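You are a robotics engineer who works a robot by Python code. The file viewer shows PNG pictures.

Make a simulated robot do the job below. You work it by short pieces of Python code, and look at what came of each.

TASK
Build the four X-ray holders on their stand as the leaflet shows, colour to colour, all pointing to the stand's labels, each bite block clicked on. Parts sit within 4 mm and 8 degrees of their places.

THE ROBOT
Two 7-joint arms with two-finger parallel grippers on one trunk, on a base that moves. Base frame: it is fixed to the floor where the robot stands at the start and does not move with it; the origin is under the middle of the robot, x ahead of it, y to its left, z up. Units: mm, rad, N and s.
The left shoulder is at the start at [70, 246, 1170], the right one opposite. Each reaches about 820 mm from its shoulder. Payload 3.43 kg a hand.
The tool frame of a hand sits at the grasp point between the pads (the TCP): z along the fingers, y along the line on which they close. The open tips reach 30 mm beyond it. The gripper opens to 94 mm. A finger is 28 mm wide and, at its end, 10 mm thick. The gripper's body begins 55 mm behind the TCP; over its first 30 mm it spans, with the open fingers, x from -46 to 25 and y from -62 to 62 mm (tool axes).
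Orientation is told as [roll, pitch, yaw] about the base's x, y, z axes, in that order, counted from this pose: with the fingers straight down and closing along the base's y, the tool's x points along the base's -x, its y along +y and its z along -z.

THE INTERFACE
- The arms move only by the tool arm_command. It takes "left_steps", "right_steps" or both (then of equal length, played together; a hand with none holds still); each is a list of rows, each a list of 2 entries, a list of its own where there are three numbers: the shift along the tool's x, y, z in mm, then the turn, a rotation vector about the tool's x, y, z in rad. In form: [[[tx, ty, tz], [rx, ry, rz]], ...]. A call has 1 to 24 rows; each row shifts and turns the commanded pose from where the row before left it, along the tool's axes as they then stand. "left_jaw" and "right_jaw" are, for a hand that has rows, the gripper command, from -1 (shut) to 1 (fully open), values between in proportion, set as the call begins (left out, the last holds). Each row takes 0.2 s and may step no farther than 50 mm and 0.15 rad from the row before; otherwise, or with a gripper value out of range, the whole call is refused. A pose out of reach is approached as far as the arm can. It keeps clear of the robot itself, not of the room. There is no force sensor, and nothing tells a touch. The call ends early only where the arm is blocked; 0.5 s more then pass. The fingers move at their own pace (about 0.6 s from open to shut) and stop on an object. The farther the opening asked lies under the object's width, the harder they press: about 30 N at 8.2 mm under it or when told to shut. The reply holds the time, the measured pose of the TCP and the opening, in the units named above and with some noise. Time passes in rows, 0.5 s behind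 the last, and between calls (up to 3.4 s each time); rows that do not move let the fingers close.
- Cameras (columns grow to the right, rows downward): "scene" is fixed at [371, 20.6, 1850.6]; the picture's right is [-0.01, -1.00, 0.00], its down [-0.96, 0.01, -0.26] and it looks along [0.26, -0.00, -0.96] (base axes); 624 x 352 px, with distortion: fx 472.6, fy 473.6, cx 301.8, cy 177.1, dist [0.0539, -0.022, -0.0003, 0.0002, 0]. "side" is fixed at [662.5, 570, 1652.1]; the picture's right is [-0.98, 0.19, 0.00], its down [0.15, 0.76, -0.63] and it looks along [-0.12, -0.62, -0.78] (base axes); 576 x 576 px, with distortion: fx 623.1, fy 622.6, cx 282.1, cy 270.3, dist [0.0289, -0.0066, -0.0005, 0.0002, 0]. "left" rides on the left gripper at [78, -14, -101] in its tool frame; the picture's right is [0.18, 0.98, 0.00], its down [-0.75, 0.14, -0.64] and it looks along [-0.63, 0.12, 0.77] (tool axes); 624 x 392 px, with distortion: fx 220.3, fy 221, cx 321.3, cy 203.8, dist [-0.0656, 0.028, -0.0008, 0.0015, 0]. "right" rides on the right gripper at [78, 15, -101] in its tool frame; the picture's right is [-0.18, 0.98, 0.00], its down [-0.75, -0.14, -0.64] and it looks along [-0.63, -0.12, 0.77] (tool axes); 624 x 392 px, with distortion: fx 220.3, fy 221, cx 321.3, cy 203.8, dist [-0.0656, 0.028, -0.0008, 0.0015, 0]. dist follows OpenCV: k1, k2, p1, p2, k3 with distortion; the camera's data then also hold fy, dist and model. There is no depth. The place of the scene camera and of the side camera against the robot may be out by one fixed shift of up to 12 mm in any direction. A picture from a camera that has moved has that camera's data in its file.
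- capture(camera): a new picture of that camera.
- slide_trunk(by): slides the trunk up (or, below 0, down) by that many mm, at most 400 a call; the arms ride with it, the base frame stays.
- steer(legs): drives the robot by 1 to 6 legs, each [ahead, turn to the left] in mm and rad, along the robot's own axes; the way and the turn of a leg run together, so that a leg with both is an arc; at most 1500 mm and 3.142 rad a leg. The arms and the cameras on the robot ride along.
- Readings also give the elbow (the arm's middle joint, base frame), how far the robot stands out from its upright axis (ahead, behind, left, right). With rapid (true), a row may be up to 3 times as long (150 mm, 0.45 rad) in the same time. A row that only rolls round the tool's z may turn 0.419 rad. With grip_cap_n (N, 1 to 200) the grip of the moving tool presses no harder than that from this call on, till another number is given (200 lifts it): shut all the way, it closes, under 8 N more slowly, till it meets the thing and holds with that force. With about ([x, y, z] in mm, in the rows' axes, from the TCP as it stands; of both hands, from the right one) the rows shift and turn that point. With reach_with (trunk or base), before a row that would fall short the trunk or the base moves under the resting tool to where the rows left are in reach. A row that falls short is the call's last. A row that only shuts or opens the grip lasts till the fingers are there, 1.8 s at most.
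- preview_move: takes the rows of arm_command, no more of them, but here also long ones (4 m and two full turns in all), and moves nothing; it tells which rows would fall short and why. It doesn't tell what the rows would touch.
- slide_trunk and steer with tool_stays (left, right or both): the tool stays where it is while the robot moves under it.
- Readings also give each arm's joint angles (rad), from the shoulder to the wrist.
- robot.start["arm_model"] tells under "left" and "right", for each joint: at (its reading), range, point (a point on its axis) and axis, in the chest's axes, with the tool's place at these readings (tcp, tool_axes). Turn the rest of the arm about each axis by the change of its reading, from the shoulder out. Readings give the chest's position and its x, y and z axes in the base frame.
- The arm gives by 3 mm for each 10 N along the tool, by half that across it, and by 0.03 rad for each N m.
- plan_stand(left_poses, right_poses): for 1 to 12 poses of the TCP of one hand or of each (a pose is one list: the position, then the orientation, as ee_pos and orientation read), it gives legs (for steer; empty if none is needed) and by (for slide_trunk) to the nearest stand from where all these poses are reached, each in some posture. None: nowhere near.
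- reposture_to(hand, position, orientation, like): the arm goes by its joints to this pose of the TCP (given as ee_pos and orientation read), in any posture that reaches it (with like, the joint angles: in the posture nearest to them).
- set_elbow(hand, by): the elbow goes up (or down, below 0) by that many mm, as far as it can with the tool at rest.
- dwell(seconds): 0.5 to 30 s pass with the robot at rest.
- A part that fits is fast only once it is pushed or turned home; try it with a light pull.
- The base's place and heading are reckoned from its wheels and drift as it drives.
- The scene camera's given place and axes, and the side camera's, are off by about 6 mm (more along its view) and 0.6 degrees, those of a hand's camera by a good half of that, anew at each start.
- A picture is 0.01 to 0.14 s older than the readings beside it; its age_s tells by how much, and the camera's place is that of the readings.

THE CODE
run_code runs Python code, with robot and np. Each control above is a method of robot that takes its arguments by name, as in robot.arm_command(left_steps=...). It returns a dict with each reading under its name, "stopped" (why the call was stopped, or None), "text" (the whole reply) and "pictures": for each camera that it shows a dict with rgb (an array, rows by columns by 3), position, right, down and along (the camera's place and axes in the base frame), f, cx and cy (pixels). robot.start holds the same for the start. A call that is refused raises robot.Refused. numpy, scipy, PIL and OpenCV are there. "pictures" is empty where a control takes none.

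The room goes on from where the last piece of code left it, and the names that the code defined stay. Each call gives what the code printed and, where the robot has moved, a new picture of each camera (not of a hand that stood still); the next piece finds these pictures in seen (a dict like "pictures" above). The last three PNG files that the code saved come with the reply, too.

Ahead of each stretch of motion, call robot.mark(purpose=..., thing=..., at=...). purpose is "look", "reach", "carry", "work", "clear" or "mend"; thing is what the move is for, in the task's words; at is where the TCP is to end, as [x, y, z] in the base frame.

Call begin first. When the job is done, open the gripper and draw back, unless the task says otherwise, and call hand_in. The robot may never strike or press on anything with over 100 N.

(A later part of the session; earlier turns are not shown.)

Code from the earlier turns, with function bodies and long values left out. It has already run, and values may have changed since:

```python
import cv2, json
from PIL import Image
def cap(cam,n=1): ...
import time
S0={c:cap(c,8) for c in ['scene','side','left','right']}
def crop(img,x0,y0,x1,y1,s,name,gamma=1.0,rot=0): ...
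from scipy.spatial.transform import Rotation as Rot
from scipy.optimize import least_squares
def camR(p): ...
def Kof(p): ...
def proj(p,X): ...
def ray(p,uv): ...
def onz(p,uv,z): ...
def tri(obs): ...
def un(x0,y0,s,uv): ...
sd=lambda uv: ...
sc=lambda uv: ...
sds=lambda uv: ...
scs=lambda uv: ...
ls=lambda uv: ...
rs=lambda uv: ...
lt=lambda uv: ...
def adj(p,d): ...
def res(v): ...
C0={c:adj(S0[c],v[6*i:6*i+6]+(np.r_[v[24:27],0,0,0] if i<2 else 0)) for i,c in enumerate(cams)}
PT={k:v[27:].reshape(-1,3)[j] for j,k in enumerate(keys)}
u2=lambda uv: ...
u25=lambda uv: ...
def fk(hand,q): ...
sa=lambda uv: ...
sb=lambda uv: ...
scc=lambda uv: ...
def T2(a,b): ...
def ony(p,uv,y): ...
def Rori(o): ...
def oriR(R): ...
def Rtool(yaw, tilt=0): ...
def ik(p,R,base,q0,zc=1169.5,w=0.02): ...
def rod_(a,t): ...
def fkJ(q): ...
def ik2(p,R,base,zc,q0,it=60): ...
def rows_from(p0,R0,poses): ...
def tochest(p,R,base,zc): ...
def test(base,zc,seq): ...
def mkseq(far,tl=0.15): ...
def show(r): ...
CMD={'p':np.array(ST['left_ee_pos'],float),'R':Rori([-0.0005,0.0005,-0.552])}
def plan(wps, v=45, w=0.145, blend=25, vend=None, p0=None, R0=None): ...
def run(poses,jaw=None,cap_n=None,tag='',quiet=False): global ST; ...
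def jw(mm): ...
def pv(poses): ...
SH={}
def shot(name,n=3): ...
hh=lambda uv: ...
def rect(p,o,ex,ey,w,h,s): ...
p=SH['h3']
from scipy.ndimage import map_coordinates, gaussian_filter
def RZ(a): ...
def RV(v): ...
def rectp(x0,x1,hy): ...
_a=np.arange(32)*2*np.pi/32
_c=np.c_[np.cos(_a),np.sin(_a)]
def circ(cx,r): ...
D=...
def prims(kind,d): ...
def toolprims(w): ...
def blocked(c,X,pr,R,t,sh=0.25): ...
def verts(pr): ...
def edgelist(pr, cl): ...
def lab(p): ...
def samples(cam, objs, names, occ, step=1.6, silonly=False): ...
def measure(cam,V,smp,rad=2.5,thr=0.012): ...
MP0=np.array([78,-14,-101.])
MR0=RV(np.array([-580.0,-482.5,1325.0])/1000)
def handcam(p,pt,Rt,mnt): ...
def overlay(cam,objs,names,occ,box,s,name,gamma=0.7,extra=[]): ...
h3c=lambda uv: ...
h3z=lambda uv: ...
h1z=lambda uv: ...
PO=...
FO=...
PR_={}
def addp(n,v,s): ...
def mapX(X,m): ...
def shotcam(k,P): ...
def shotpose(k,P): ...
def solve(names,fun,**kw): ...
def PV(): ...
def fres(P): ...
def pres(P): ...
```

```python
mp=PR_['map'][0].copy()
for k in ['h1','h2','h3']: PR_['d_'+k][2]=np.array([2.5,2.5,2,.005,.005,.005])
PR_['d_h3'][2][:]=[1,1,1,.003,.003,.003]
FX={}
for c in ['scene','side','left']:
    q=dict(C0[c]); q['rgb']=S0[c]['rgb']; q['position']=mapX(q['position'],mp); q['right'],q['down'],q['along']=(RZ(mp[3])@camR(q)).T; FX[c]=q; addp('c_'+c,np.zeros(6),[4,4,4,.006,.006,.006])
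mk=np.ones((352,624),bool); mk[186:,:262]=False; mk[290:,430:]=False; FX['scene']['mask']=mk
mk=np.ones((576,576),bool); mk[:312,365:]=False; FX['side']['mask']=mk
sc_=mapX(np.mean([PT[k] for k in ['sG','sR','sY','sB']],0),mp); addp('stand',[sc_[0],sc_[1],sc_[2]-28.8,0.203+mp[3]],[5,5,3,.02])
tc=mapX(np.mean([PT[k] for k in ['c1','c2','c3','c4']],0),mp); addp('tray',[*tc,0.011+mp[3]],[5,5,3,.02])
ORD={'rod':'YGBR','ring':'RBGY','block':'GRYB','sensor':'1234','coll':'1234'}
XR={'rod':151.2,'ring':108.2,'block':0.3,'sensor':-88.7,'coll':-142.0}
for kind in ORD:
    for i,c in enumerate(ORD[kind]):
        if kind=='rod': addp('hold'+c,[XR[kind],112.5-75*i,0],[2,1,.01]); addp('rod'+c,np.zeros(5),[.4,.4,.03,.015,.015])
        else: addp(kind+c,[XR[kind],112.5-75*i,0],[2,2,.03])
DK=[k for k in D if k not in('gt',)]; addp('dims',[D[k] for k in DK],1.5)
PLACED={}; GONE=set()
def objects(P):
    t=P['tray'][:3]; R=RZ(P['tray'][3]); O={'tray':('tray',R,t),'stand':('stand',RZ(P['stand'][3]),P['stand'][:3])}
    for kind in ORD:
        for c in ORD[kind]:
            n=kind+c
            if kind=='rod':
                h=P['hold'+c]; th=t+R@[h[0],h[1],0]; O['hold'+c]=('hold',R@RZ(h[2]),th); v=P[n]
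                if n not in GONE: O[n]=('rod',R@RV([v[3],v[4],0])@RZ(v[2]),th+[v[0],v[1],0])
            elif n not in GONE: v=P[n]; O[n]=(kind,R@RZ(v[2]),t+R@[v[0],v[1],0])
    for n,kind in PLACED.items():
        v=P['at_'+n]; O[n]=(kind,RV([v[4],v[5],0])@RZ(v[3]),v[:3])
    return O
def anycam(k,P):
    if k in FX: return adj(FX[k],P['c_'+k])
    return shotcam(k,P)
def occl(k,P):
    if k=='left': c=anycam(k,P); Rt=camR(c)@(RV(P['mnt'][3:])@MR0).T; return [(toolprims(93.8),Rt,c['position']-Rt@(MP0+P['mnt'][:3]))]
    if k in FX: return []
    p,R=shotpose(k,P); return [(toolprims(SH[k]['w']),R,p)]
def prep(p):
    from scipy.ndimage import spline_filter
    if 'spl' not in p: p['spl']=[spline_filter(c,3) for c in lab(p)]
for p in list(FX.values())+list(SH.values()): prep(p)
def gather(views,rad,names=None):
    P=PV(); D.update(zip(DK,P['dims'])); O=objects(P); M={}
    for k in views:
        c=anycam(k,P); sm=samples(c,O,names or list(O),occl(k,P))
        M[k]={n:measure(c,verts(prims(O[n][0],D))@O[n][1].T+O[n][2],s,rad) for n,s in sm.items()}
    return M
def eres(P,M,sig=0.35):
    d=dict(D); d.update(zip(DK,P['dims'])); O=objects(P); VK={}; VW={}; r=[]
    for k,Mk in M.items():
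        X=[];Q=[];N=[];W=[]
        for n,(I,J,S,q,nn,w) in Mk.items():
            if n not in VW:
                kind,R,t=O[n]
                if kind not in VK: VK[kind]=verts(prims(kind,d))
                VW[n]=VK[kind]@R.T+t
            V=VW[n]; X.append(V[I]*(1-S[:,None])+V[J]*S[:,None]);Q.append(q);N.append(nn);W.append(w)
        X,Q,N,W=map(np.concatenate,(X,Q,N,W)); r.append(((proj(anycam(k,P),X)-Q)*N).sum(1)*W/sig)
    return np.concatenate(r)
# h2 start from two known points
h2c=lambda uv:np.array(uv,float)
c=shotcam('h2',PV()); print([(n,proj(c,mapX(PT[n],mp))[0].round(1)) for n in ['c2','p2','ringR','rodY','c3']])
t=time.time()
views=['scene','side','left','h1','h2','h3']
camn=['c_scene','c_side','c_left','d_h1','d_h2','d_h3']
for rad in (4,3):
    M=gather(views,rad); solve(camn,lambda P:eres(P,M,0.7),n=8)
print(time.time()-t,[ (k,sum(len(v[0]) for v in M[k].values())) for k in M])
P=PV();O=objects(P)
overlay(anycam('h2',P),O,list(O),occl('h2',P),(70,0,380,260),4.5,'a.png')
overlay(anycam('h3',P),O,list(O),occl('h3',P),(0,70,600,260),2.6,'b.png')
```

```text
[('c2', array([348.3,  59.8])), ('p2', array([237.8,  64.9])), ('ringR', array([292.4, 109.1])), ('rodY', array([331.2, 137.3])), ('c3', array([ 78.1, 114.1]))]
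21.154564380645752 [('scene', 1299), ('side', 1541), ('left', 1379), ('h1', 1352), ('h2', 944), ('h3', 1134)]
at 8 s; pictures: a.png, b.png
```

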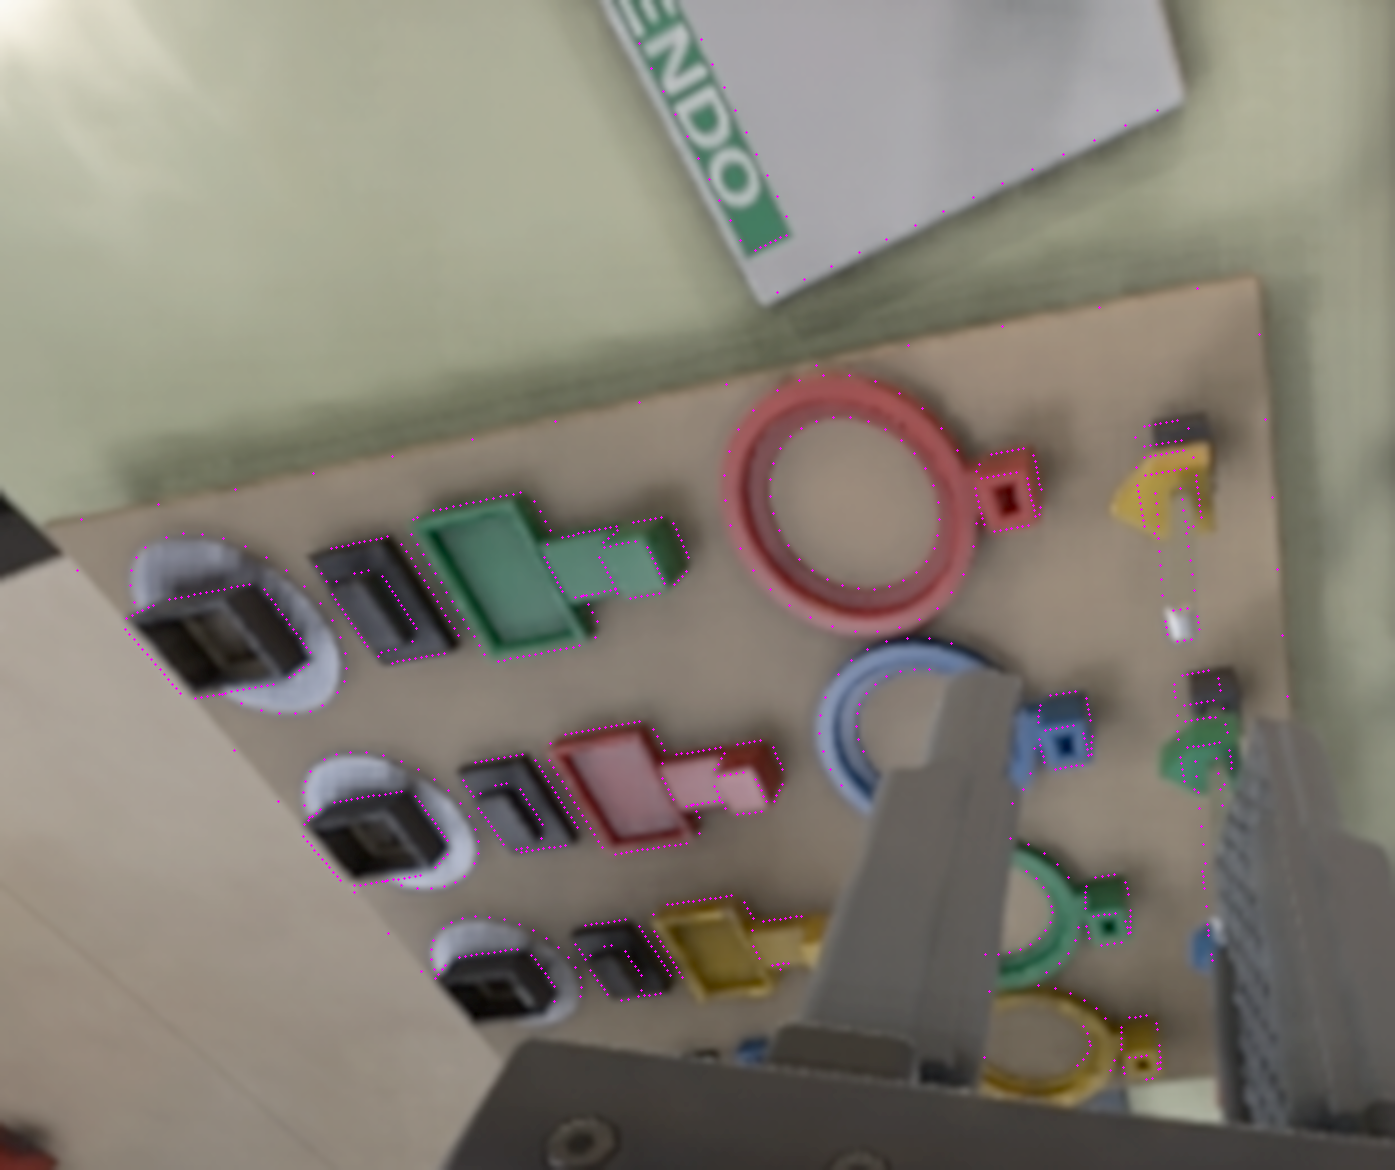

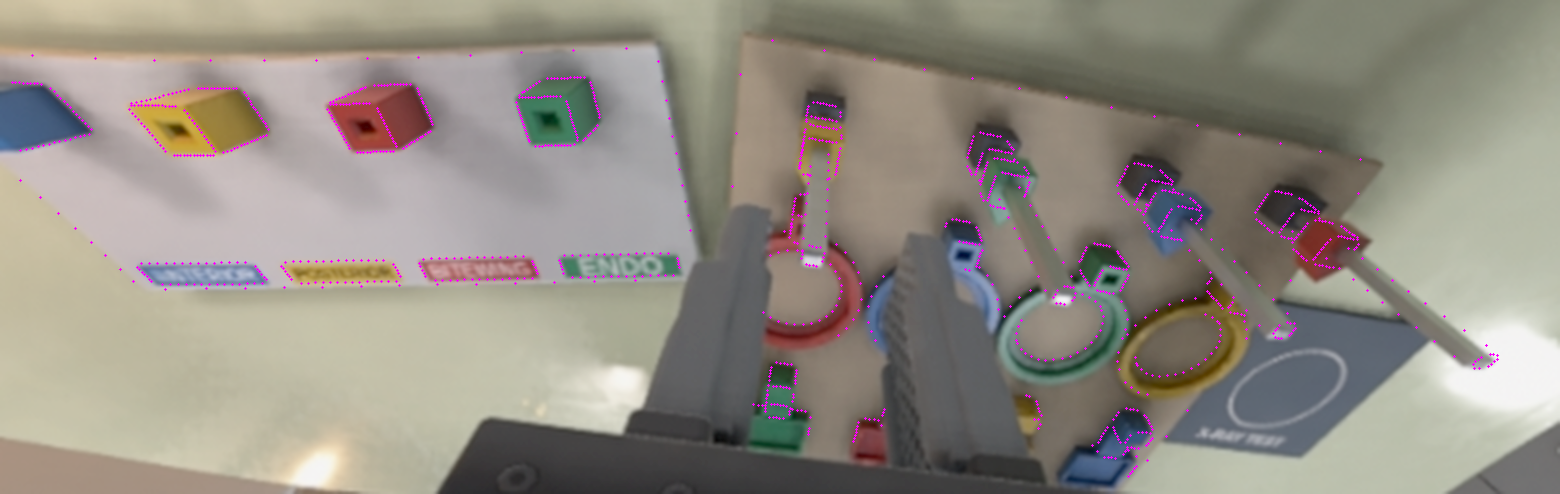

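```python
import inspect
_old=prims
def prims(kind,d):
    if kind=='ring':
        c=d['gw']/2
        L=[(rectp(-c,c,c),0,d['gh'],'tbv',1),(circ(-d['gc'],d['gR']),3,7,'o',0),(circ(-d['gc'],d['gr']),0,2.5,'i',0),(rectp(-13,-c,5),0,9,'',1)]
        for k in range(8):
            a=4*k;j=(a+4)%32; L.append((np.array([_c[a]*31,_c[a]*33.5,_c[j]*33.5,_c[j]*31])+[-d['gc'],0],1,7.5,'',1))
        return L
    return _old(kind,d)
for c in 'YGBR':
    PR_['hold'+c][0][0]=PR_['hold'+c][1][0]=154.; PR_['rod'+c][0][4]=PR_['rod'+c][1][4]=-0.022
for k,v in [('px1',24),('cw',15),('hw',15)]:
    PR_['dims'][0][DK.index(k)]=PR_['dims'][1][DK.index(k)]=v
objn=['stand','tray','dims']+[k+c for k in ['hold'] for c in 'YGBR']+[k+c for k in ORD for c in ORD[k]]
t=time.time()
for rad,sg in ((3,0.7),(2,0.4),(1.6,0.35)):
    M=gather(views,rad); SD=solve(camn+objn+['mnt','fing'],lambda P:np.r_[eres(P,M,sg),fres(P)],n=6); print(time.time()-t,np.median(np.abs(eres(PV(),M,1))))
P=PV(); D.update(zip(DK,P['dims'])); O=objects(P)
print({k:round(float(v),1) for k,v in D.items()})
for n in camn+['mnt','fing','stand','tray']: print(n,P[n][:3],P[n][3:]*1000)
for n in objn[3:]: print(n,P[n][:2],P[n][2:]*1000,O[n][2])
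overlay(anycam('h2',P),O,list(O),occl('h2',P),(70,60,380,260),4.5,'a.png')
overlay(anycam('h3',P),O,list(O),occl('h3',P),(180,70,600,260),3.6,'b.png')
```

```text
26.734485149383545 0.1959436654142072
52.79773306846619 0.17580129873563055
78.91465759277344 0.16325808555361798
{'sp': 80.9, 'sa': 19.7, 'sb': 21.6, 'sh': 27.8, 'px0': -97.4, 'px1': 21.7, 'pl': 164.6, 'lx0': -94.7, 'lx1': -80.8, 'lw': 32.8, 'tl': 178.1, 'tw': 149.4, 'rw': 5.7, 'rl': 114.5, 'cw': 15.2, 'c0': 30.1, 'c1': 46.6, 'hw': 15.2, 'hh': 21.4, 'gw': 14.3, 'gh': 20.0, 'gc': 46.5, 'gR': 35.7, 'gr': 24.2, 'gt': 10.0, 'bx': 13.6, 'by': 16.2, 'bh': 17.1, 'bt0': -63.2, 'bt1': -30.3, 'btw': 21.3, 'bth': 8.7, 'bah': 9.1, 'sx': 25.3, 'sy': 35.4, 'sz': 5.5, 'kx': 13.1, 'ky': 20.8, 'kz': 13.4, 'dR': 28.3, 'dt': 1.7, 'qx': 33.8, 'qy': 25.8, 'qz': 14.7}
c_scene [-7.38  2.98 -4.12] [-1.81 -9.48 -1.6 ]
c_side [-2.95 -0.01 -4.51] [-3.2  -5.2  -0.57]
c_left [-1.66  0.19 -2.16] [ 1.03 -7.63 -0.37]
d_h1 [-2.42  2.97 -0.41] [-1.91 -2.4   0.12]
d_h2 [-1.69  2.03  0.67] [-0.57 -8.13 -1.02]
d_h3 [ 1.31 -1.07 -0.02] [1.18 0.39 1.18]
mnt [0.68 0.33 1.87] [-1.51 -1.48 -2.16]
fing [12.85 29.75] []
stand [674.07 189.61 882.55] [215.18]
tray [ 568.19 -155.96  895.37] [19.04]
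holdY [154.35 112.39] [0.57] [720.37 -40.66 895.37]
holdG [154.59  37.35] [4.15] [ 722.04 -115.68  895.37]
holdB [154.56 -37.75] [5.02] [ 723.44 -190.76  895.37]
holdR [ 154.48 -112.81] [0.61] [ 724.79 -265.82  895.37]
rodY [-0.31 -0.01] [ -6.47   7.78 -40.56] [720.06 -40.67 895.37]
rodG [-0.36 -0.03] [ 22.16   7.11 -40.37] [ 721.67 -115.7   895.37]
rodB [-0.56  0.02] [ -5.33   5.16 -38.75] [ 722.88 -190.74  895.37]
rodR [-0.81  0.14] [ -0.14   5.43 -32.39] [ 723.98 -265.67  895.37]
ringR [107.05 111.95] [2.2] [673.09 -41.99 895.37]
ringB [107.08  36.89] [0.16] [ 674.55 -117.04  895.37]
ringG [107.13 -37.98] [-0.81] [ 676.03 -191.9   895.37]
ringY [ 107.3  -112.68] [4.81] [ 677.62 -266.58  895.37]
blockG [ -0.65 111.94] [2.66] [565.41 -44.06 895.37]
blockR [-0.45 36.99] [-1.26] [ 567.03 -118.98  895.37]
blockY [ -0.65 -38.15] [2.89] [ 568.27 -194.12  895.37]
blockB [  -0.59 -112.77] [-0.75] [ 569.75 -268.73  895.37]
sensor1 [-89.23 111.67] [0.19] [476.85 -46.01 895.37]
sensor2 [-89.19  36.72] [-2.03] [ 478.32 -120.95  895.37]
sensor3 [-89.25 -38.21] [0.72] [ 479.68 -195.87  895.37]
sensor4 [ -89.2  -113.17] [-2.66] [ 481.16 -270.81  895.37]
coll1 [-142.15  111.43] [-7.23] [423.94 -47.26 895.37]
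coll2 [-142.08   36.5 ] [1.06] [ 425.44 -122.17  895.37]
coll3 [-142.04  -38.51] [6.02] [ 426.91 -197.17  895.37]
coll4 [-141.94 -113.58] [-1.7] [ 428.43 -272.23  895.37]
at 8 s; pictures: a.png, b.png
```

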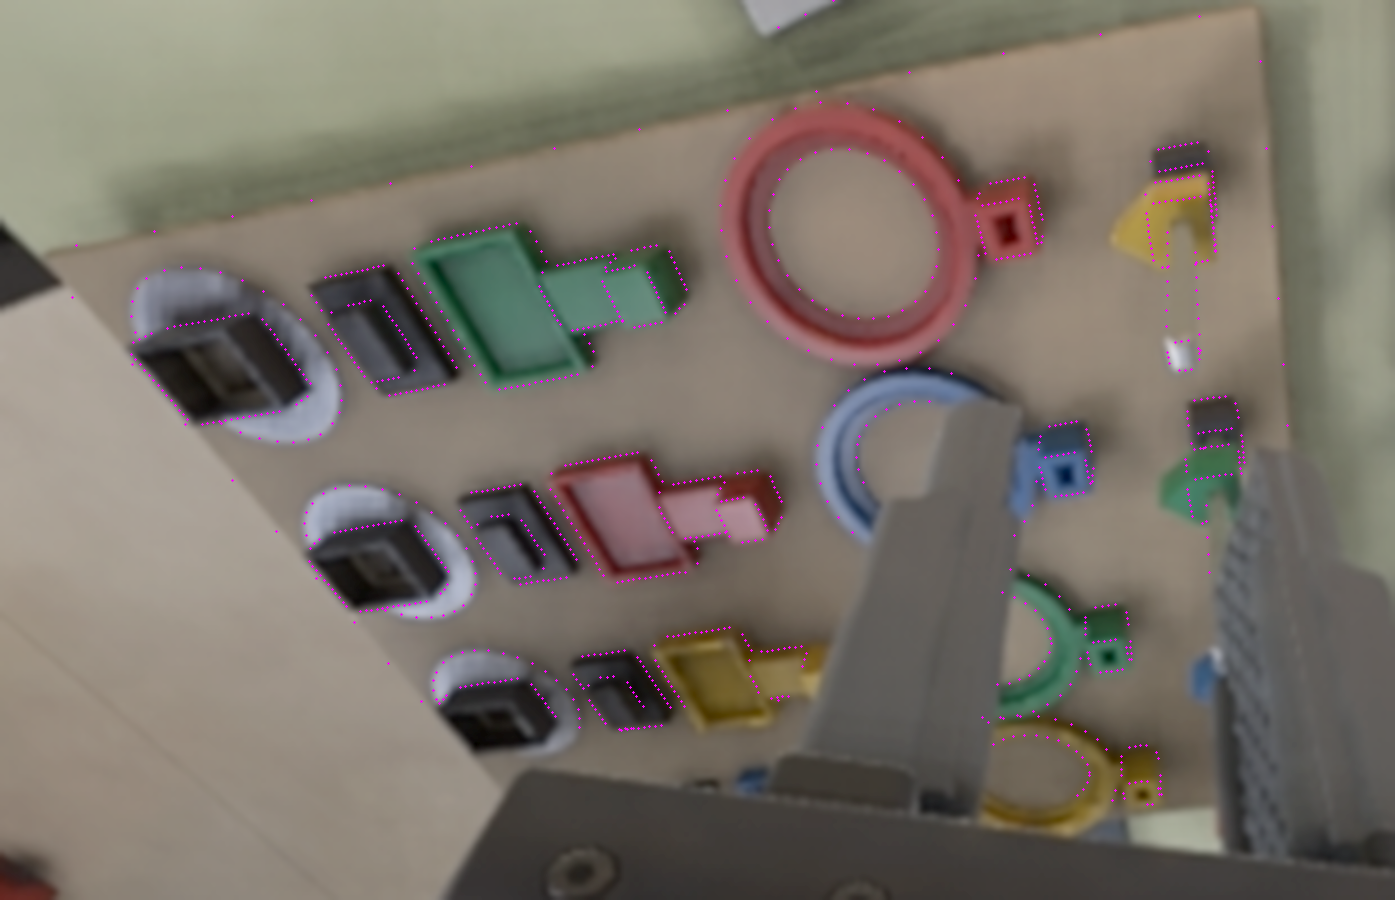

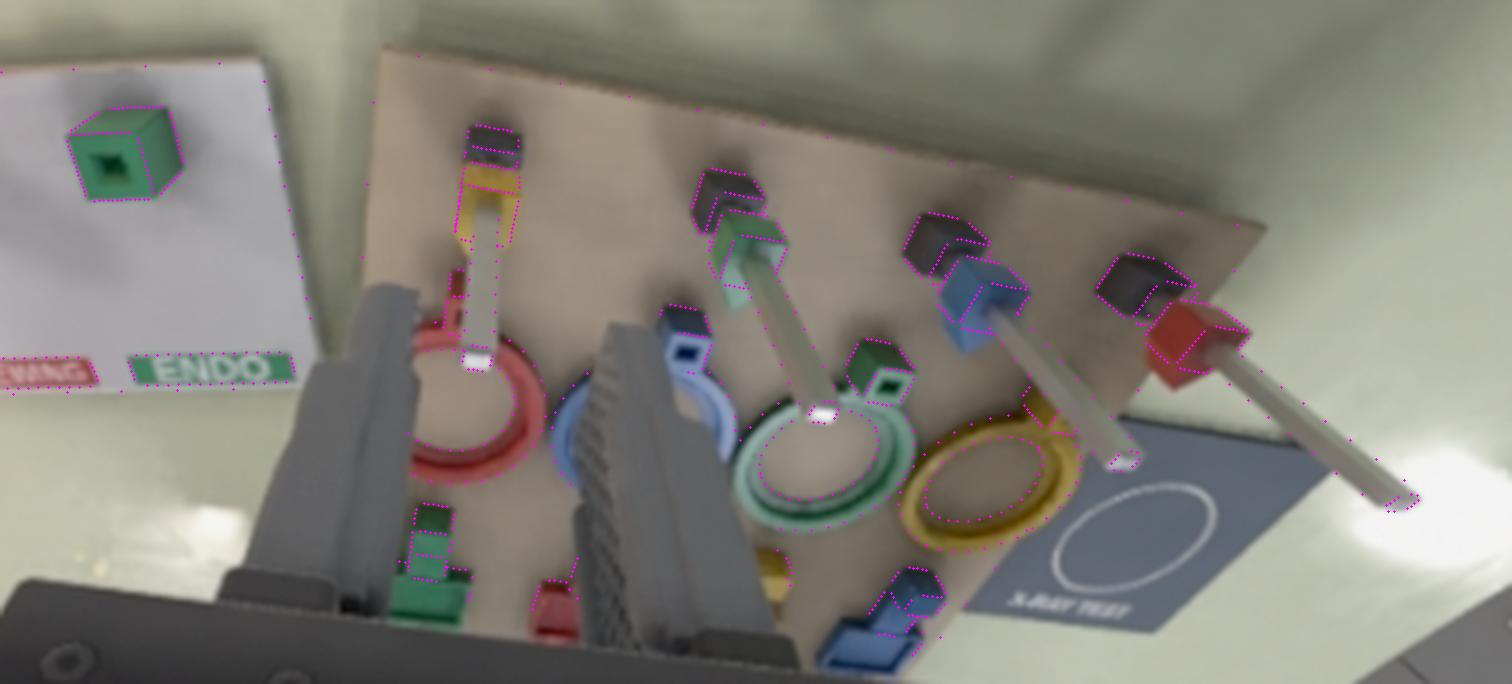

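```python
OFFS=[]  # (cmd p, actual-cmd position, actual*cmd^-1 rotation vector)
HELD={}
def act(k): return shotpose(k,PV())
def noteoff(k):
    p,R=act(k); pc,Rc=SH[k]['cmd']; OFFS.append((pc.copy(),p-pc,Rot.from_matrix(R@Rc.T).as_rotvec(),k)); return OFFS[-1]
def offat(p):
    w=np.array([1/(np.linalg.norm(o[0]-p)**2+20**2)**2 for o in OFFS]); w/=w.sum()
    return w@np.array([o[1] for o in OFFS]), w@np.array([o[2] for o in OFFS])
def tocmd(p,R,k=None):
    if k is None: dp,dr=offat(np.array(p))
    else: o=[o for o in OFFS if o[3]==k][-1]; dp,dr=o[1],o[2]
    return np.array(p)-dp, RV(-dr)@R
def heldobj(P,k):
    p,R=shotpose(k,P); v=P['in_'+HELD['n']]
    return (HELD['kind'],R@HELD['R']@RV(v[3:]),p+R@(HELD['t']+HELD['R']@(v[:3]-RV(v[3:])@HELD['piv']+HELD['piv'])))
def objs_k(P,k):
    O=objects(P)
    if HELD: O['held']=heldobj(P,k)
    return O
def gather1(k,rad,names=None,P=None):
    P=P or PV(); O=objs_k(P,k); c=shotcam(k,P); sm=samples(c,O,names or list(O),occl(k,P))
    return {n:measure(c,verts(prims(O[n][0],D))@O[n][1].T+O[n][2],s,rad) for n,s in sm.items()}
VKC={}
def vk(kind):
    if kind not in VKC: VKC[kind]=verts(prims(kind,D))
    return VKC[kind]
def eres1(P,k,Mk,sig=0.35):
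    O=objs_k(P,k); X=[];Q=[];N=[];W=[]
    for n,(I,J,S,q,nn,w) in Mk.items():
        kind,R,t=O[n]; V=vk(kind)@R.T+t; X.append(V[I]*(1-S[:,None])+V[J]*S[:,None]);Q.append(q);N.append(nn);W.append(w)
    X,Q,N,W=map(np.concatenate,(X,Q,N,W)); return ((proj(shotcam(k,P),X)-Q)*N).sum(1)*W/sig
def coarse(k,names,rng=6,stp=1.0):
    P=PV(); O=objs_k(P,k); c=shotcam(k,P); sm=samples(c,O,names,occl(k,P),step=3)
    X=[];X2=[]
    for n,(I,J,S) in sm.items():
        V=vk(O[n][0])@O[n][1].T+O[n][2]; x=V[I]*(1-S[:,None])+V[J]*S[:,None]; X.append(x); X2.append(x+(V[J]-V[I])*.01)
    X=np.concatenate(X);X2=np.concatenate(X2); tg=proj(c,X2)-proj(c,X); tg/=np.linalg.norm(tg,axis=1,keepdims=True)
    L=lab(c); gx=np.stack([gaussian_filter(a,0.9,order=(0,1)) for a in L],-1); gy=np.stack([gaussian_filter(a,0.9,order=(1,0)) for a in L],-1)
    best=(-1,None)
    for dx in np.arange(-rng,rng+.01,stp):
        for dy in np.arange(-rng,rng+.01,stp):
            u=proj(c,X-[dx,dy,0]).astype(np.float32)[None]
            g=cv2.remap(gx,u[...,0],u[...,1],1)[0]*(-tg[:,1:2])+cv2.remap(gy,u[...,0],u[...,1],1)[0]*tg[:,0:1]
            s=np.sqrt(np.linalg.norm(g,axis=1)).sum()
            if s>best[0]: best=(s,np.array([dx,dy,0]))
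    return best[1]
def locate(k,n=4,free=[],fitheld=True,rng=5,note=True):
    p=shot(k,n); prep(p); pm,Rm=p['meas']; pc,Rc=p['cmd']
    dp,dr=offat(pc); d0=np.r_[pc+dp-pm,Rot.from_matrix(RV(dr)@Rc@Rm.T).as_rotvec()]
    addp('d_'+k,d0,[3,3,2,.005,.005,.005])
    st=[x for x in objects(PV())]
    PR_['d_'+k][0][:3]+=coarse(k,st,rng)
    for rad,sg in ((3,0.7),(2,0.4),(1.6,0.35)):
        Mk=gather1(k,rad,st); sd_=solve(['d_'+k]+(free if rad<3 else []),lambda P:eres1(P,k,Mk,sg),n=8)
    e=np.abs(eres1(PV(),k,Mk,1)); p_,R_=act(k)
    if note: noteoff(k)
    print(k,'act',p_,'act-cmd',p_-pc,(Rot.from_matrix(R_@Rc.T).as_rotvec()*1000).round(),'act-read',p_-pm,'N',len(e),'med %.2f'%np.median(e),'sd',sd_['d_'+k][:3])
    if HELD and fitheld: fit_held(k)
def fit_held(k,rads=((3,0.7),(2,0.5),(1.5,0.45))):
    for rad,sg in rads:
        Mk=gather1(k,rad,['held']); sd_=solve(['in_'+HELD['n']],lambda P:eres1(P,k,Mk,sg),n=8)
    v=PR_['in_'+HELD['n']][0]; e=np.abs(eres1(PV(),k,Mk,1)); print('  held',v[:3],(v[3:]*1000).round(),'N',len(e),'med %.2f'%np.median(e),'sd',sd_['in_'+HELD['n']][:3])
def view(k,X,half=(60,60),s=6,name='a.png',extra=[],gamma=0.7,dots=True):
    P=PV(); c=shotcam(k,P); u=proj(c,X)[0].round().astype(int); O=objs_k(P,k)
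    box=(max(u[0]-half[0],0),max(u[1]-half[1],0),min(u[0]+half[0],624),min(u[1]+half[1],392))
    return overlay(c,O,list(O) if dots else [],occl(k,P),box,s,name,gamma,extra)
noteoff('h3')
FLIP=np.diag([1.,-1,-1])   # tool axes in a part's frame: x to the far side, z down
def rodgrasp(c):
    _,R,t=objects(PV())['rod'+c]; ax=R[:,2]; tilt=-np.arcsin(ax@RZ(PV()['tray'][3])[:,0])
    return t+ax*88, Rtool(PV()['tray'][3],tilt), ax
print(Rtool(0))
g,Rg,ax=rodgrasp('Y'); print(g,ax,Rg[:,2])
robot.mark(purpose='reach',thing='yellow rod (indicator arm)',at=g.tolist())
run(plan([tocmd(g+ax*45,Rg,'h3'),tocmd(g,Rg,'h3')],v=30,vend=10),jaw=jw(22),tag='rodY grasp')
locate('gY'); p,R=act('gY'); print('rod in tool',R.T@(g-p))
view('gY',g-ax*20,(60,75),6);
```

```text
[[ 1. -0.  0.]
 [-0. -1.  0.]
 [ 0.  0. -1.]]
[716.51 -41.42 983.3 ] [-0.04 -0.01  1.  ] [ 0.04  0.   -1.  ]
rodY grasp n 4 t 8.9 cmd [715.6  -43.16 983.82] err [ 0.2   0.76 -0.22] mrad [-6.  6. -2.] w 21.7 q [2.068, 1.021, 0.972, 1.78, -0.909, -1.604, -1.424] stop None
gY act [717.08 -42.16 983.36] act-cmd [ 1.49  1.   -0.47] [-3.  2. -2.] act-read [ 1.28  0.24 -0.24] N 1078 med 0.19 sd [0.03 0.04 0.03]
rod in tool [-0.56 -0.74  0.03]
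at 9 s; pictures: scene, left, side, a.png
```

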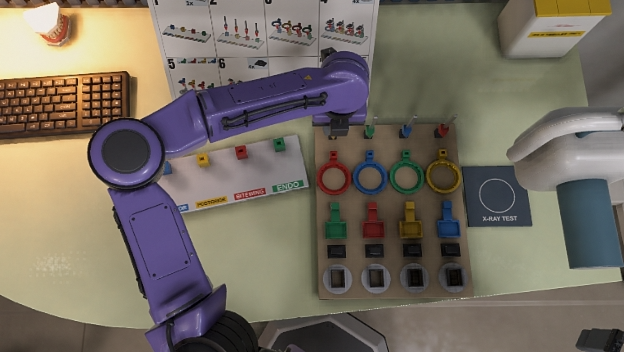

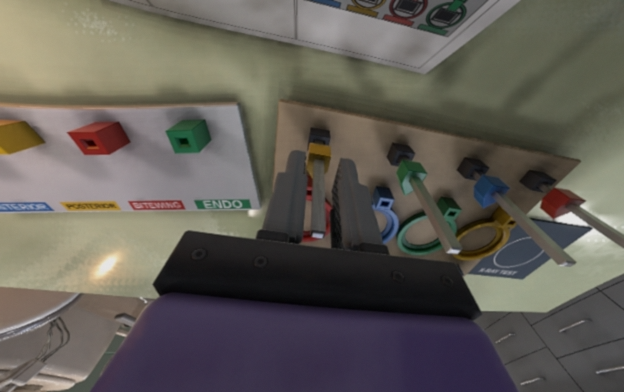

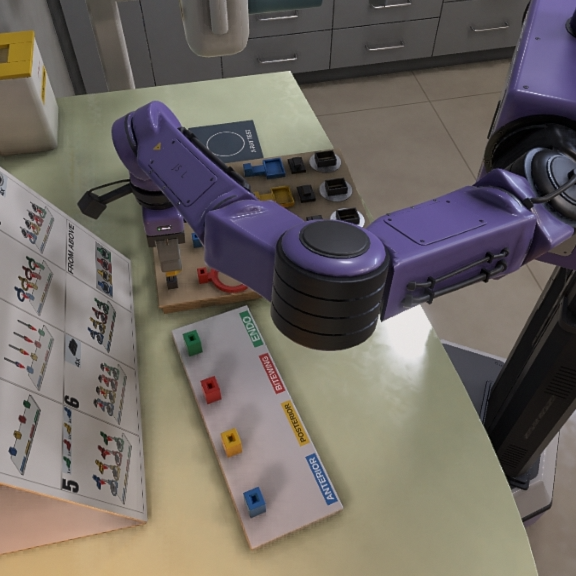

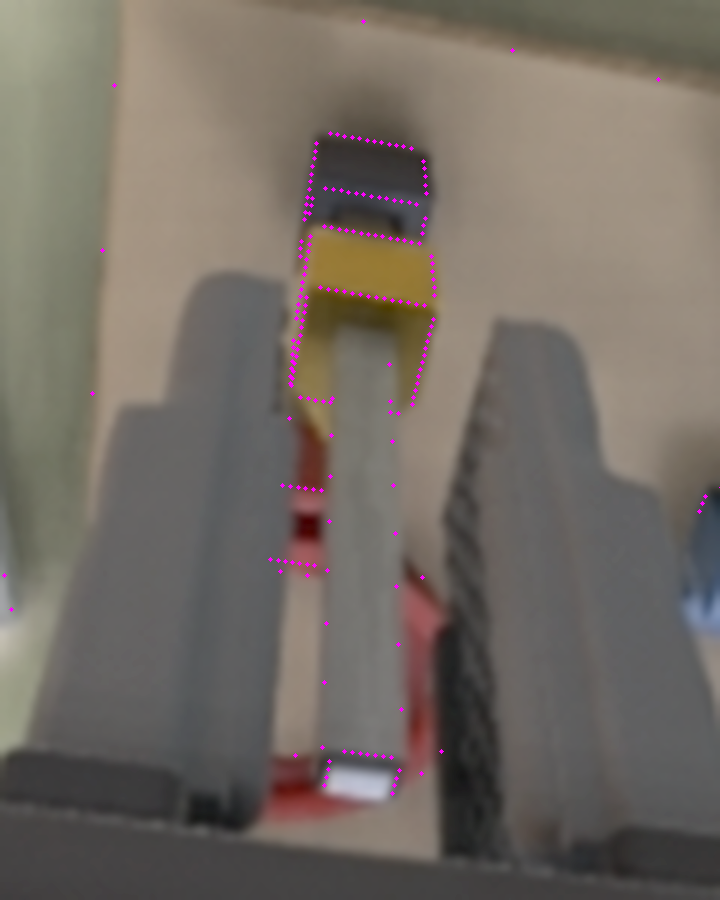

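```python
def sock(c):
    P=PV(); return P['stand'][:3]+RZ(P['stand'][3])@[0,(1.5-'BYRG'.index(c))*D['sp'],0]
def grip(cap_n=None,jaw=-1):
    return run([(CMD['p'],CMD['R'])],jaw=jaw,cap_n=cap_n,tag='grip')
def take(n,kind,k,piv,sig):
    # part n leaves the tray; its pose in the tool from shot k, squared up by the pads
    p,R=act(k); _,Ro,to=objects(PV())[n]; Rl=R.T@Ro
    pitch=np.arctan2(Rl[2,0],Rl[0,0]); Rn=RV([0,-pitch,0])@FLIP
    pl=R.T@(to+Ro@np.array(piv)-p); pl[1]=0
    HELD.clear(); HELD.update(n=n,kind=kind,R=Rn,t=pl-Rn@np.array(piv),piv=np.array(piv,float)); GONE.add(n); addp('in_'+n,np.zeros(6),sig)
    print('held at',HELD['t'],'pitch',round(pitch*1000,1))
def inhand():
    v=PR_['in_'+HELD['n']][0]; return HELD['R']@RV(v[3:]), HELD['t']+HELD['R']@(v[:3]-RV(v[3:])@HELD['piv']+HELD['piv'])
def toolfor(t,R):
    Rl,tl=inhand(); Rt=R@Rl.T; return np.array(t)-Rt@tl,Rt
Z=np.array([0,0,1.])
robot.mark(purpose='reach',thing='yellow rod (indicator arm)',at=CMD['p'].tolist())
grip()
take('rodY','rod','gY',[0,0,88],[.5,.3,.5,.004,.012,.01])
RS=RZ(PV()['stand'][3]); top=sock('Y')+Z*D['sh']
hp,hR=tocmd(*toolfor(top+Z*9,RS))
robot.mark(purpose='carry',thing='yellow rod into the yellow socket',at=hp.tolist())
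up=CMD['p']+ax*55
run(plan([(up,CMD['R']),(hp+Z*25,hR),(hp,hR)],blend=22,vend=10),tag='rodY hover')
locate('pY')
_,Rh,th=heldobj(PV(),'pY'); print('tip - socket (stand axes)',RS.T@(th-top),'tilt',Rot.from_matrix(RS.T@Rh).as_rotvec()*1000)
view('pY',top+Z*20,(45,50),9);
```

```text
grip n 1 t 9.4 cmd [715.6  -43.16 983.82] err [ 0.    1.36 -0.12] mrad [-4.  3. -1.] w 6.4 q [2.068, 1.021, 0.97, 1.78, -0.909, -1.606, -1.424] stop None
held at [-0.29  0.   88.03] pitch -3.1
rodY hover n 11 t 12.1 cmd [ 664.77  227.91 1007.83] err [-0.47  1.79 -0.33] mrad [ 2. -2. -2.] w 6.4 q [2.354, 2.014, 1.066, 2.082, -0.78, -2.468, -1.29] stop None
pY act [ 665.67  230.15 1007.51] act-cmd [ 0.9   2.24 -0.32] [ 2. -2. -1.] act-read [1.37 0.45 0.01] N 942 med 0.20 sd [0.08 0.04 0.07]
  held [-0.31  0.22  0.11] [-5.  5. -2.] N 30 med 0.25 sd [0.34 0.12 0.45]
tip - socket (stand axes) [-0.55  0.8   9.28] tilt [-4.01  1.41 -0.46]
at 12 s; pictures: scene, left, side, a.png
```

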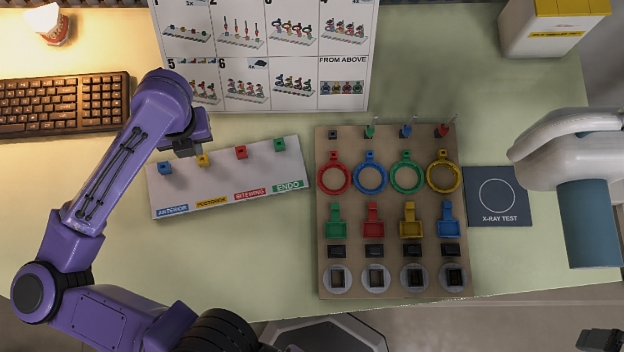

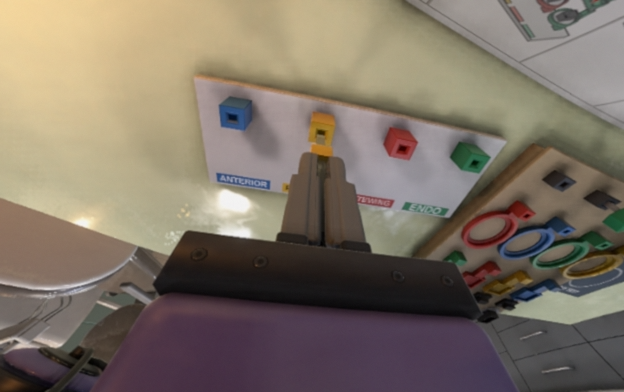

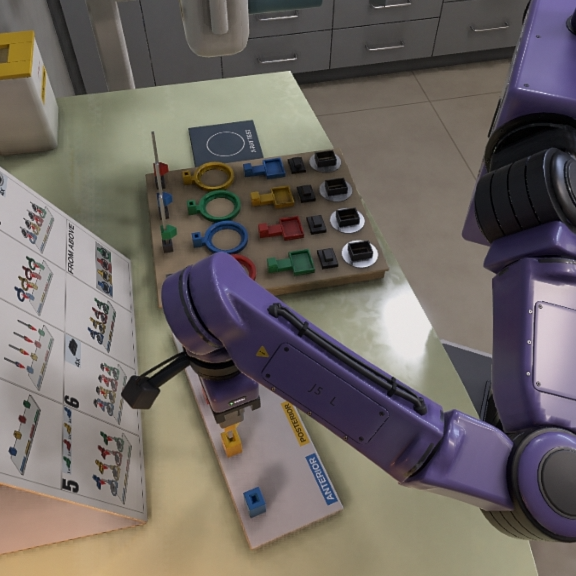

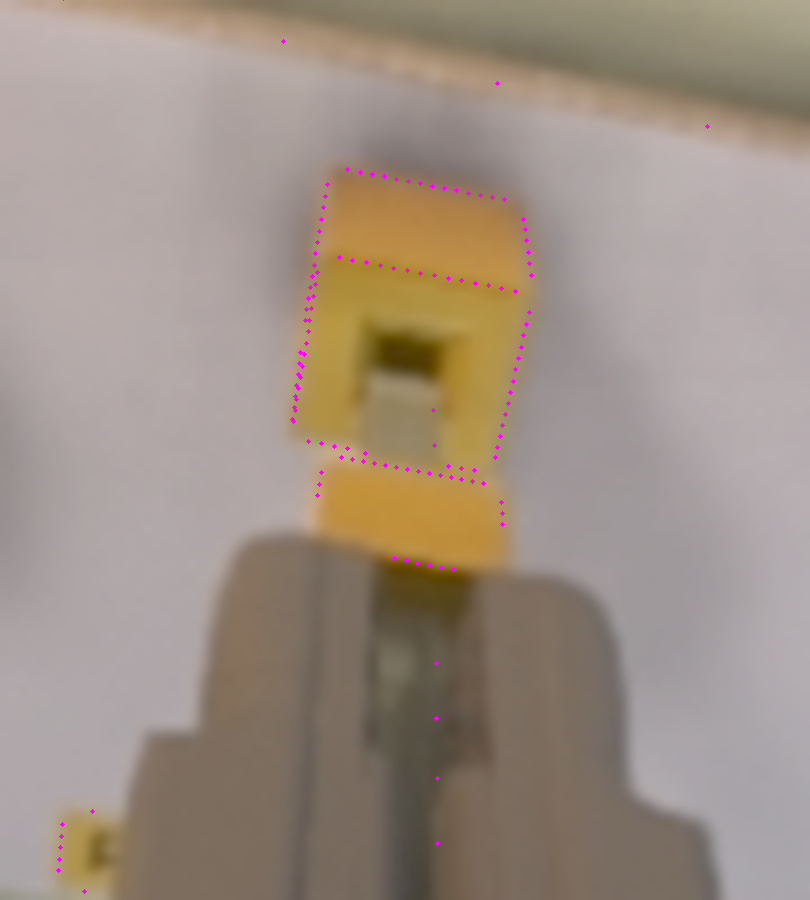

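```python
_old2=prims
def prims(kind,d):
    L=_old2(kind,d)
    if kind=='rod': L[0]=(L[0][0],L[0][1],L[0][2],'tbv',1)
    return L
VKC.clear()
def toolprims(w):
    L=[]
    for s in (-1,1):
        for y0,y1,z0,z1,hx in [(0.4,10.5,8,30,13.3),(0.4,15,-40,8,15),(-1,22,-60,-40,18)]:
            a,b=sorted([s*(w/2+y0),s*(w/2+y1)]); L.append((np.array([[-hx,a],[hx,a],[hx,b],[-hx,b]]),z0,z1,'',1))
    L.append((rectp(-46,26,63),-140,-53,'',1)); return L
fit_held('pY',((1.5,.5),(1.5,.45)))
_,Rh,th=heldobj(PV(),'pY'); print('tip - socket',RS.T@(th-top))
A=tocmd(*toolfor(top+Z*2,RS),'pY'); B=tocmd(*toolfor(top-Z*31,RS),'pY')
robot.mark(purpose='carry',thing='yellow rod into the yellow socket',at=B[0].tolist())
run([A,(A[0]-Z*4,A[1]),(A[0]-Z*11,A[1]),(A[0]-Z*20,A[1]),(A[0]-Z*28,A[1]),B],tag='rodY insert')
locate('iY',note=False)
_,Rh,th=heldobj(PV(),'iY'); print('tip - socket',RS.T@(th-top),'tilt',Rot.from_matrix(RS.T@Rh).as_rotvec()*1000)
view('iY',top+Z*10,(45,40),8);
```

```text
held [-0.43  0.05  0.37] [-2. -2. -2.] N 42 med 0.33 sd [0.31 0.11 0.4 ]
tip - socket [-0.12  0.89  9.54]
rodY insert n 6 t 13.7 cmd [665.51 227.06 967.29] err [-0.21  0.84  3.01] mrad [ 7. -4. -1.] w 6.4 q [2.407, 2.066, 0.932, 2.079, -0.946, -2.367, -1.389] stop None
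iY act [665.86 228.8  969.89] act-cmd [0.35 1.73 2.6 ] [ 5. -2. -3.] act-read [ 0.56  0.9  -0.41] N 879 med 0.17 sd [0.05 0.03 0.05]
  held [-0.34  0.21  0.41] [ 1. -2.  1.] N 34 med 0.14 sd [0.33 0.11 0.42]
tip - socket [ -0.43   0.36 -28.03] tilt [ 6.55 -1.52  1.53]
at 14 s; pictures: scene, left, side, a.png
```

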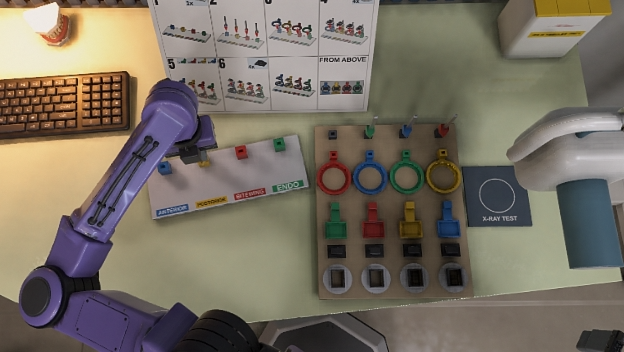

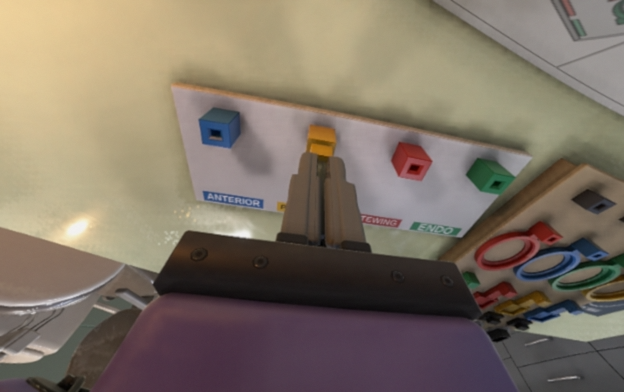

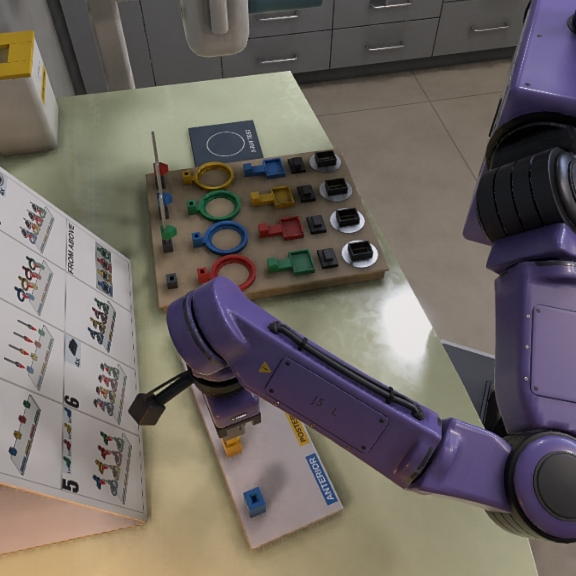

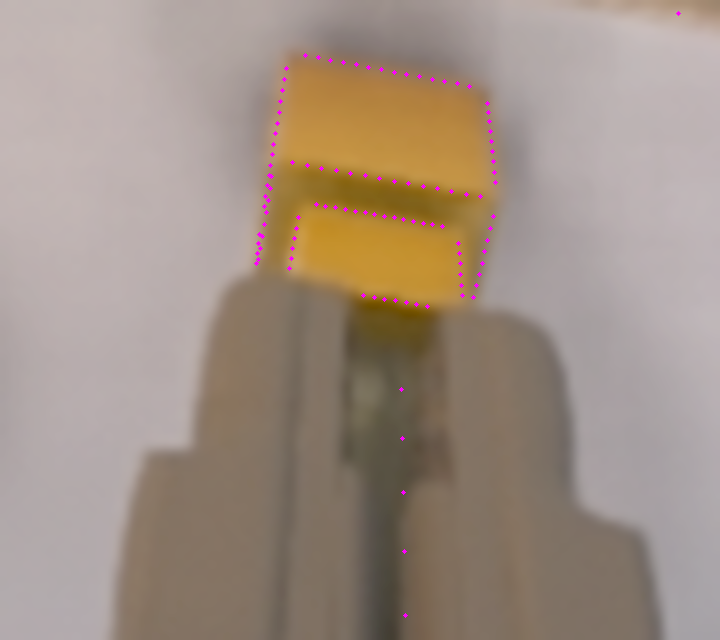

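```python
def release(k,sig):
    kind,R,t=heldobj(PV(),k); n=HELD['n']; yaw=np.arctan2(R[1,0],R[0,0]); rv=Rot.from_matrix(R@RZ(-yaw)).as_rotvec()
    addp('at_'+n,[*t,yaw,rv[0],rv[1]],sig); PLACED[n]=kind; HELD.clear()
def seat_rod(c):
    s=sock(c); addp('at_rod'+c,[*s,PV()['stand'][3],0,0],[.3,.3,.3,.02,.015,.015]); PLACED['rod'+c]='rod'; HELD.clear()
def next_rod(prev,c):
    seat_rod(prev)
    g,Rg,ax=rodgrasp(c); gp,gR=tocmd(g,Rg)
    up=CMD['p'].copy(); up[2]=1050
    robot.mark(purpose='clear',thing='rod in its socket',at=up.tolist())
    run([(CMD['p'],CMD['R'])],jaw=jw(24),tag='open',quiet=True)
    robot.mark(purpose='reach',thing={'G':'green','B':'blue','R':'red'}[c]+' rod (indicator arm)',at=g.tolist())
    ps=plan([(up+Z*8,CMD['R']),(gp+ax*78,gR),(gp,gR)],blend=22,vend=10); print(pv(ps))
    run(ps,tag='reach rod'+c)
    locate('g'+c,free=['rod'+c,'at_rod'+prev]); g,Rg,ax=rodgrasp(c); p,R=act('g'+c); print('rod in tool',R.T@(g-p),'rot',Rot.from_matrix(R.T@Rg).as_rotvec()*1000,'placed',PV()['at_rod'+prev]-np.r_[sock(prev),0,0,0])
next_rod('Y','G')
```

```text
every row is in reach
reach rodG n 14 t 17.8 cmd [ 716.8  -117.59  983.78] err [-0.4   1.49  0.62] mrad [-1.  3.  2.] w 24.3 q [1.918, 0.803, 1.121, 1.607, -0.885, -1.628, -1.344] stop None
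gG act [ 718.48 -115.54  981.81] act-cmd [ 1.68  2.05 -1.97] [-2.  4.  3.] act-read [ 2.08  0.56 -2.59] N 918 med 0.18 sd [0.04 0.05 0.04]
rod in tool [-0.53  1.08 -1.49] rot [0.32 6.41 4.95] placed [0.   0.   0.   0.22 0.   0.  ]
at 18 s; pictures: scene, left, side
```

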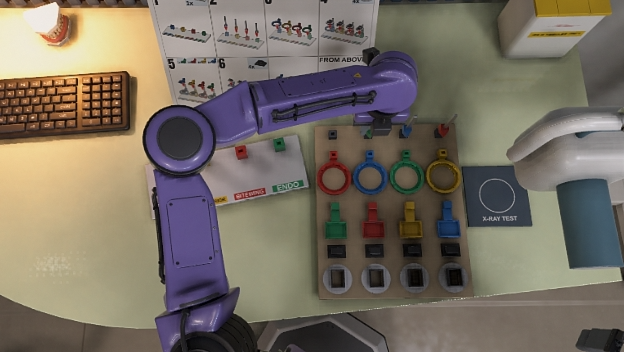

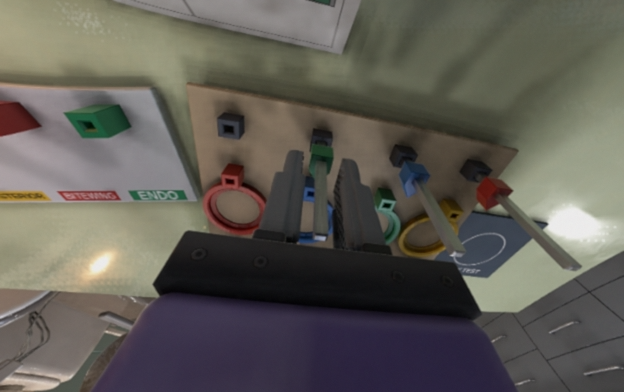

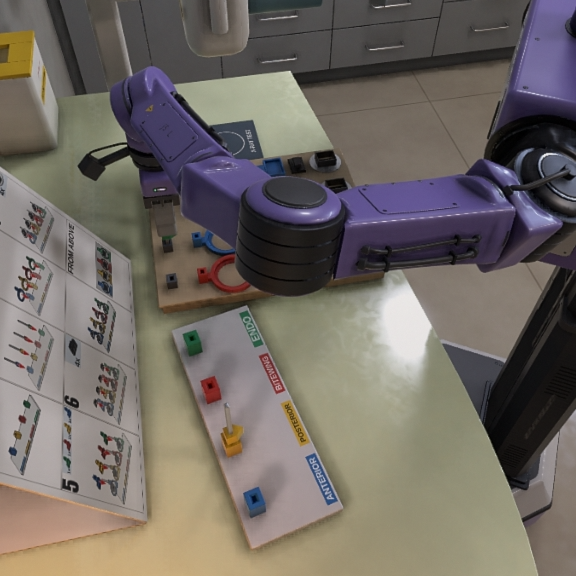

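```python
CN={'G':'green','B':'blue','R':'red','Y':'yellow'}
def carry_rod(c,via=[]):
    global top,RS
    g,Rg,ax=rodgrasp(c)
    robot.mark(purpose='reach',thing=CN[c]+' rod (indicator arm)',at=CMD['p'].tolist())
    grip()
    take('rod'+c,'rod','g'+c,[0,0,88],[.5,.3,.5,.004,.012,.01])
    RS=RZ(PV()['stand'][3]); top=sock(c)+Z*D['sh']
    hp,hR=tocmd(*toolfor(top+Z*9,RS))
    robot.mark(purpose='carry',thing=CN[c]+' rod into the '+CN[c]+' socket',at=hp.tolist())
    up=CMD['p']+ax*55
    ps=plan([(up,CMD['R'])]+[(np.array(v,float),hR) for v in via]+[(hp+Z*25,hR),(hp,hR)],blend=22,vend=10); t=pv(ps); assert 'every' in t,t
    run(ps,tag='hover rod'+c)
    locate('p'+c)
    _,Rh,th=heldobj(PV(),'p'+c); print('tip - socket (stand axes)',RS.T@(th-top),'tilt',Rot.from_matrix(RS.T@Rh).as_rotvec()*1000)
    view('p'+c,top+Z*15,(35,35),8)
def insert_rod(c):
    A=tocmd(*toolfor(top+Z*2,RS),'p'+c); B=tocmd(*toolfor(top-Z*30,RS),'p'+c)
    robot.mark(purpose='carry',thing=CN[c]+' rod into the '+CN[c]+' socket',at=B[0].tolist())
    run([A,(A[0]-Z*4,A[1]),(A[0]-Z*11,A[1]),(A[0]-Z*20,A[1]),(A[0]-Z*28,A[1]),B],tag='insert rod'+c)
    locate('i'+c,note=False)
    _,Rh,th=heldobj(PV(),'i'+c); e=RS.T@(th-top); print('tip - socket',e,'tilt',Rot.from_matrix(RS.T@Rh).as_rotvec()*1000)
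    return abs(e[2]+28)<1.2 and np.abs(e[:2]).max()<1.3
carry_rod('G')
```

```text
grip n 1 t 18.3 cmd [ 716.8  -117.59  983.78] err [-0.4   1.39  0.62] mrad [-3.  3.  2.] w 6.8 q [1.918, 0.803, 1.121, 1.607, -0.885, -1.627, -1.344] stop None
held at [ 0.03  0.   86.51] pitch -6.3
hover rodG n 9 t 20.7 cmd [ 699.27   69.67 1006.38] err [-0.17  1.13  0.82] mrad [ 5. -1. -5.] w 6.9 q [2.182, 1.426, 0.995, 1.957, -0.864, -1.913, -1.255] stop None
pG act [ 700.9    71.97 1006.53] act-cmd [1.63 2.31 0.15] [ 3.  0. -6.] act-read [ 1.8   1.17 -0.67] N 1143 med 0.20 sd [0.05 0.05 0.03]
  held [-0.3   0.11  0.16] [-3.  4. -0.] N 41 med 0.42 sd [0.32 0.11 0.41]
tip - socket (stand axes) [0.01 0.84 9.87] tilt [ 0.11  2.86 -4.7 ]
at 21 s; pictures: scene, left, side, a.png
```

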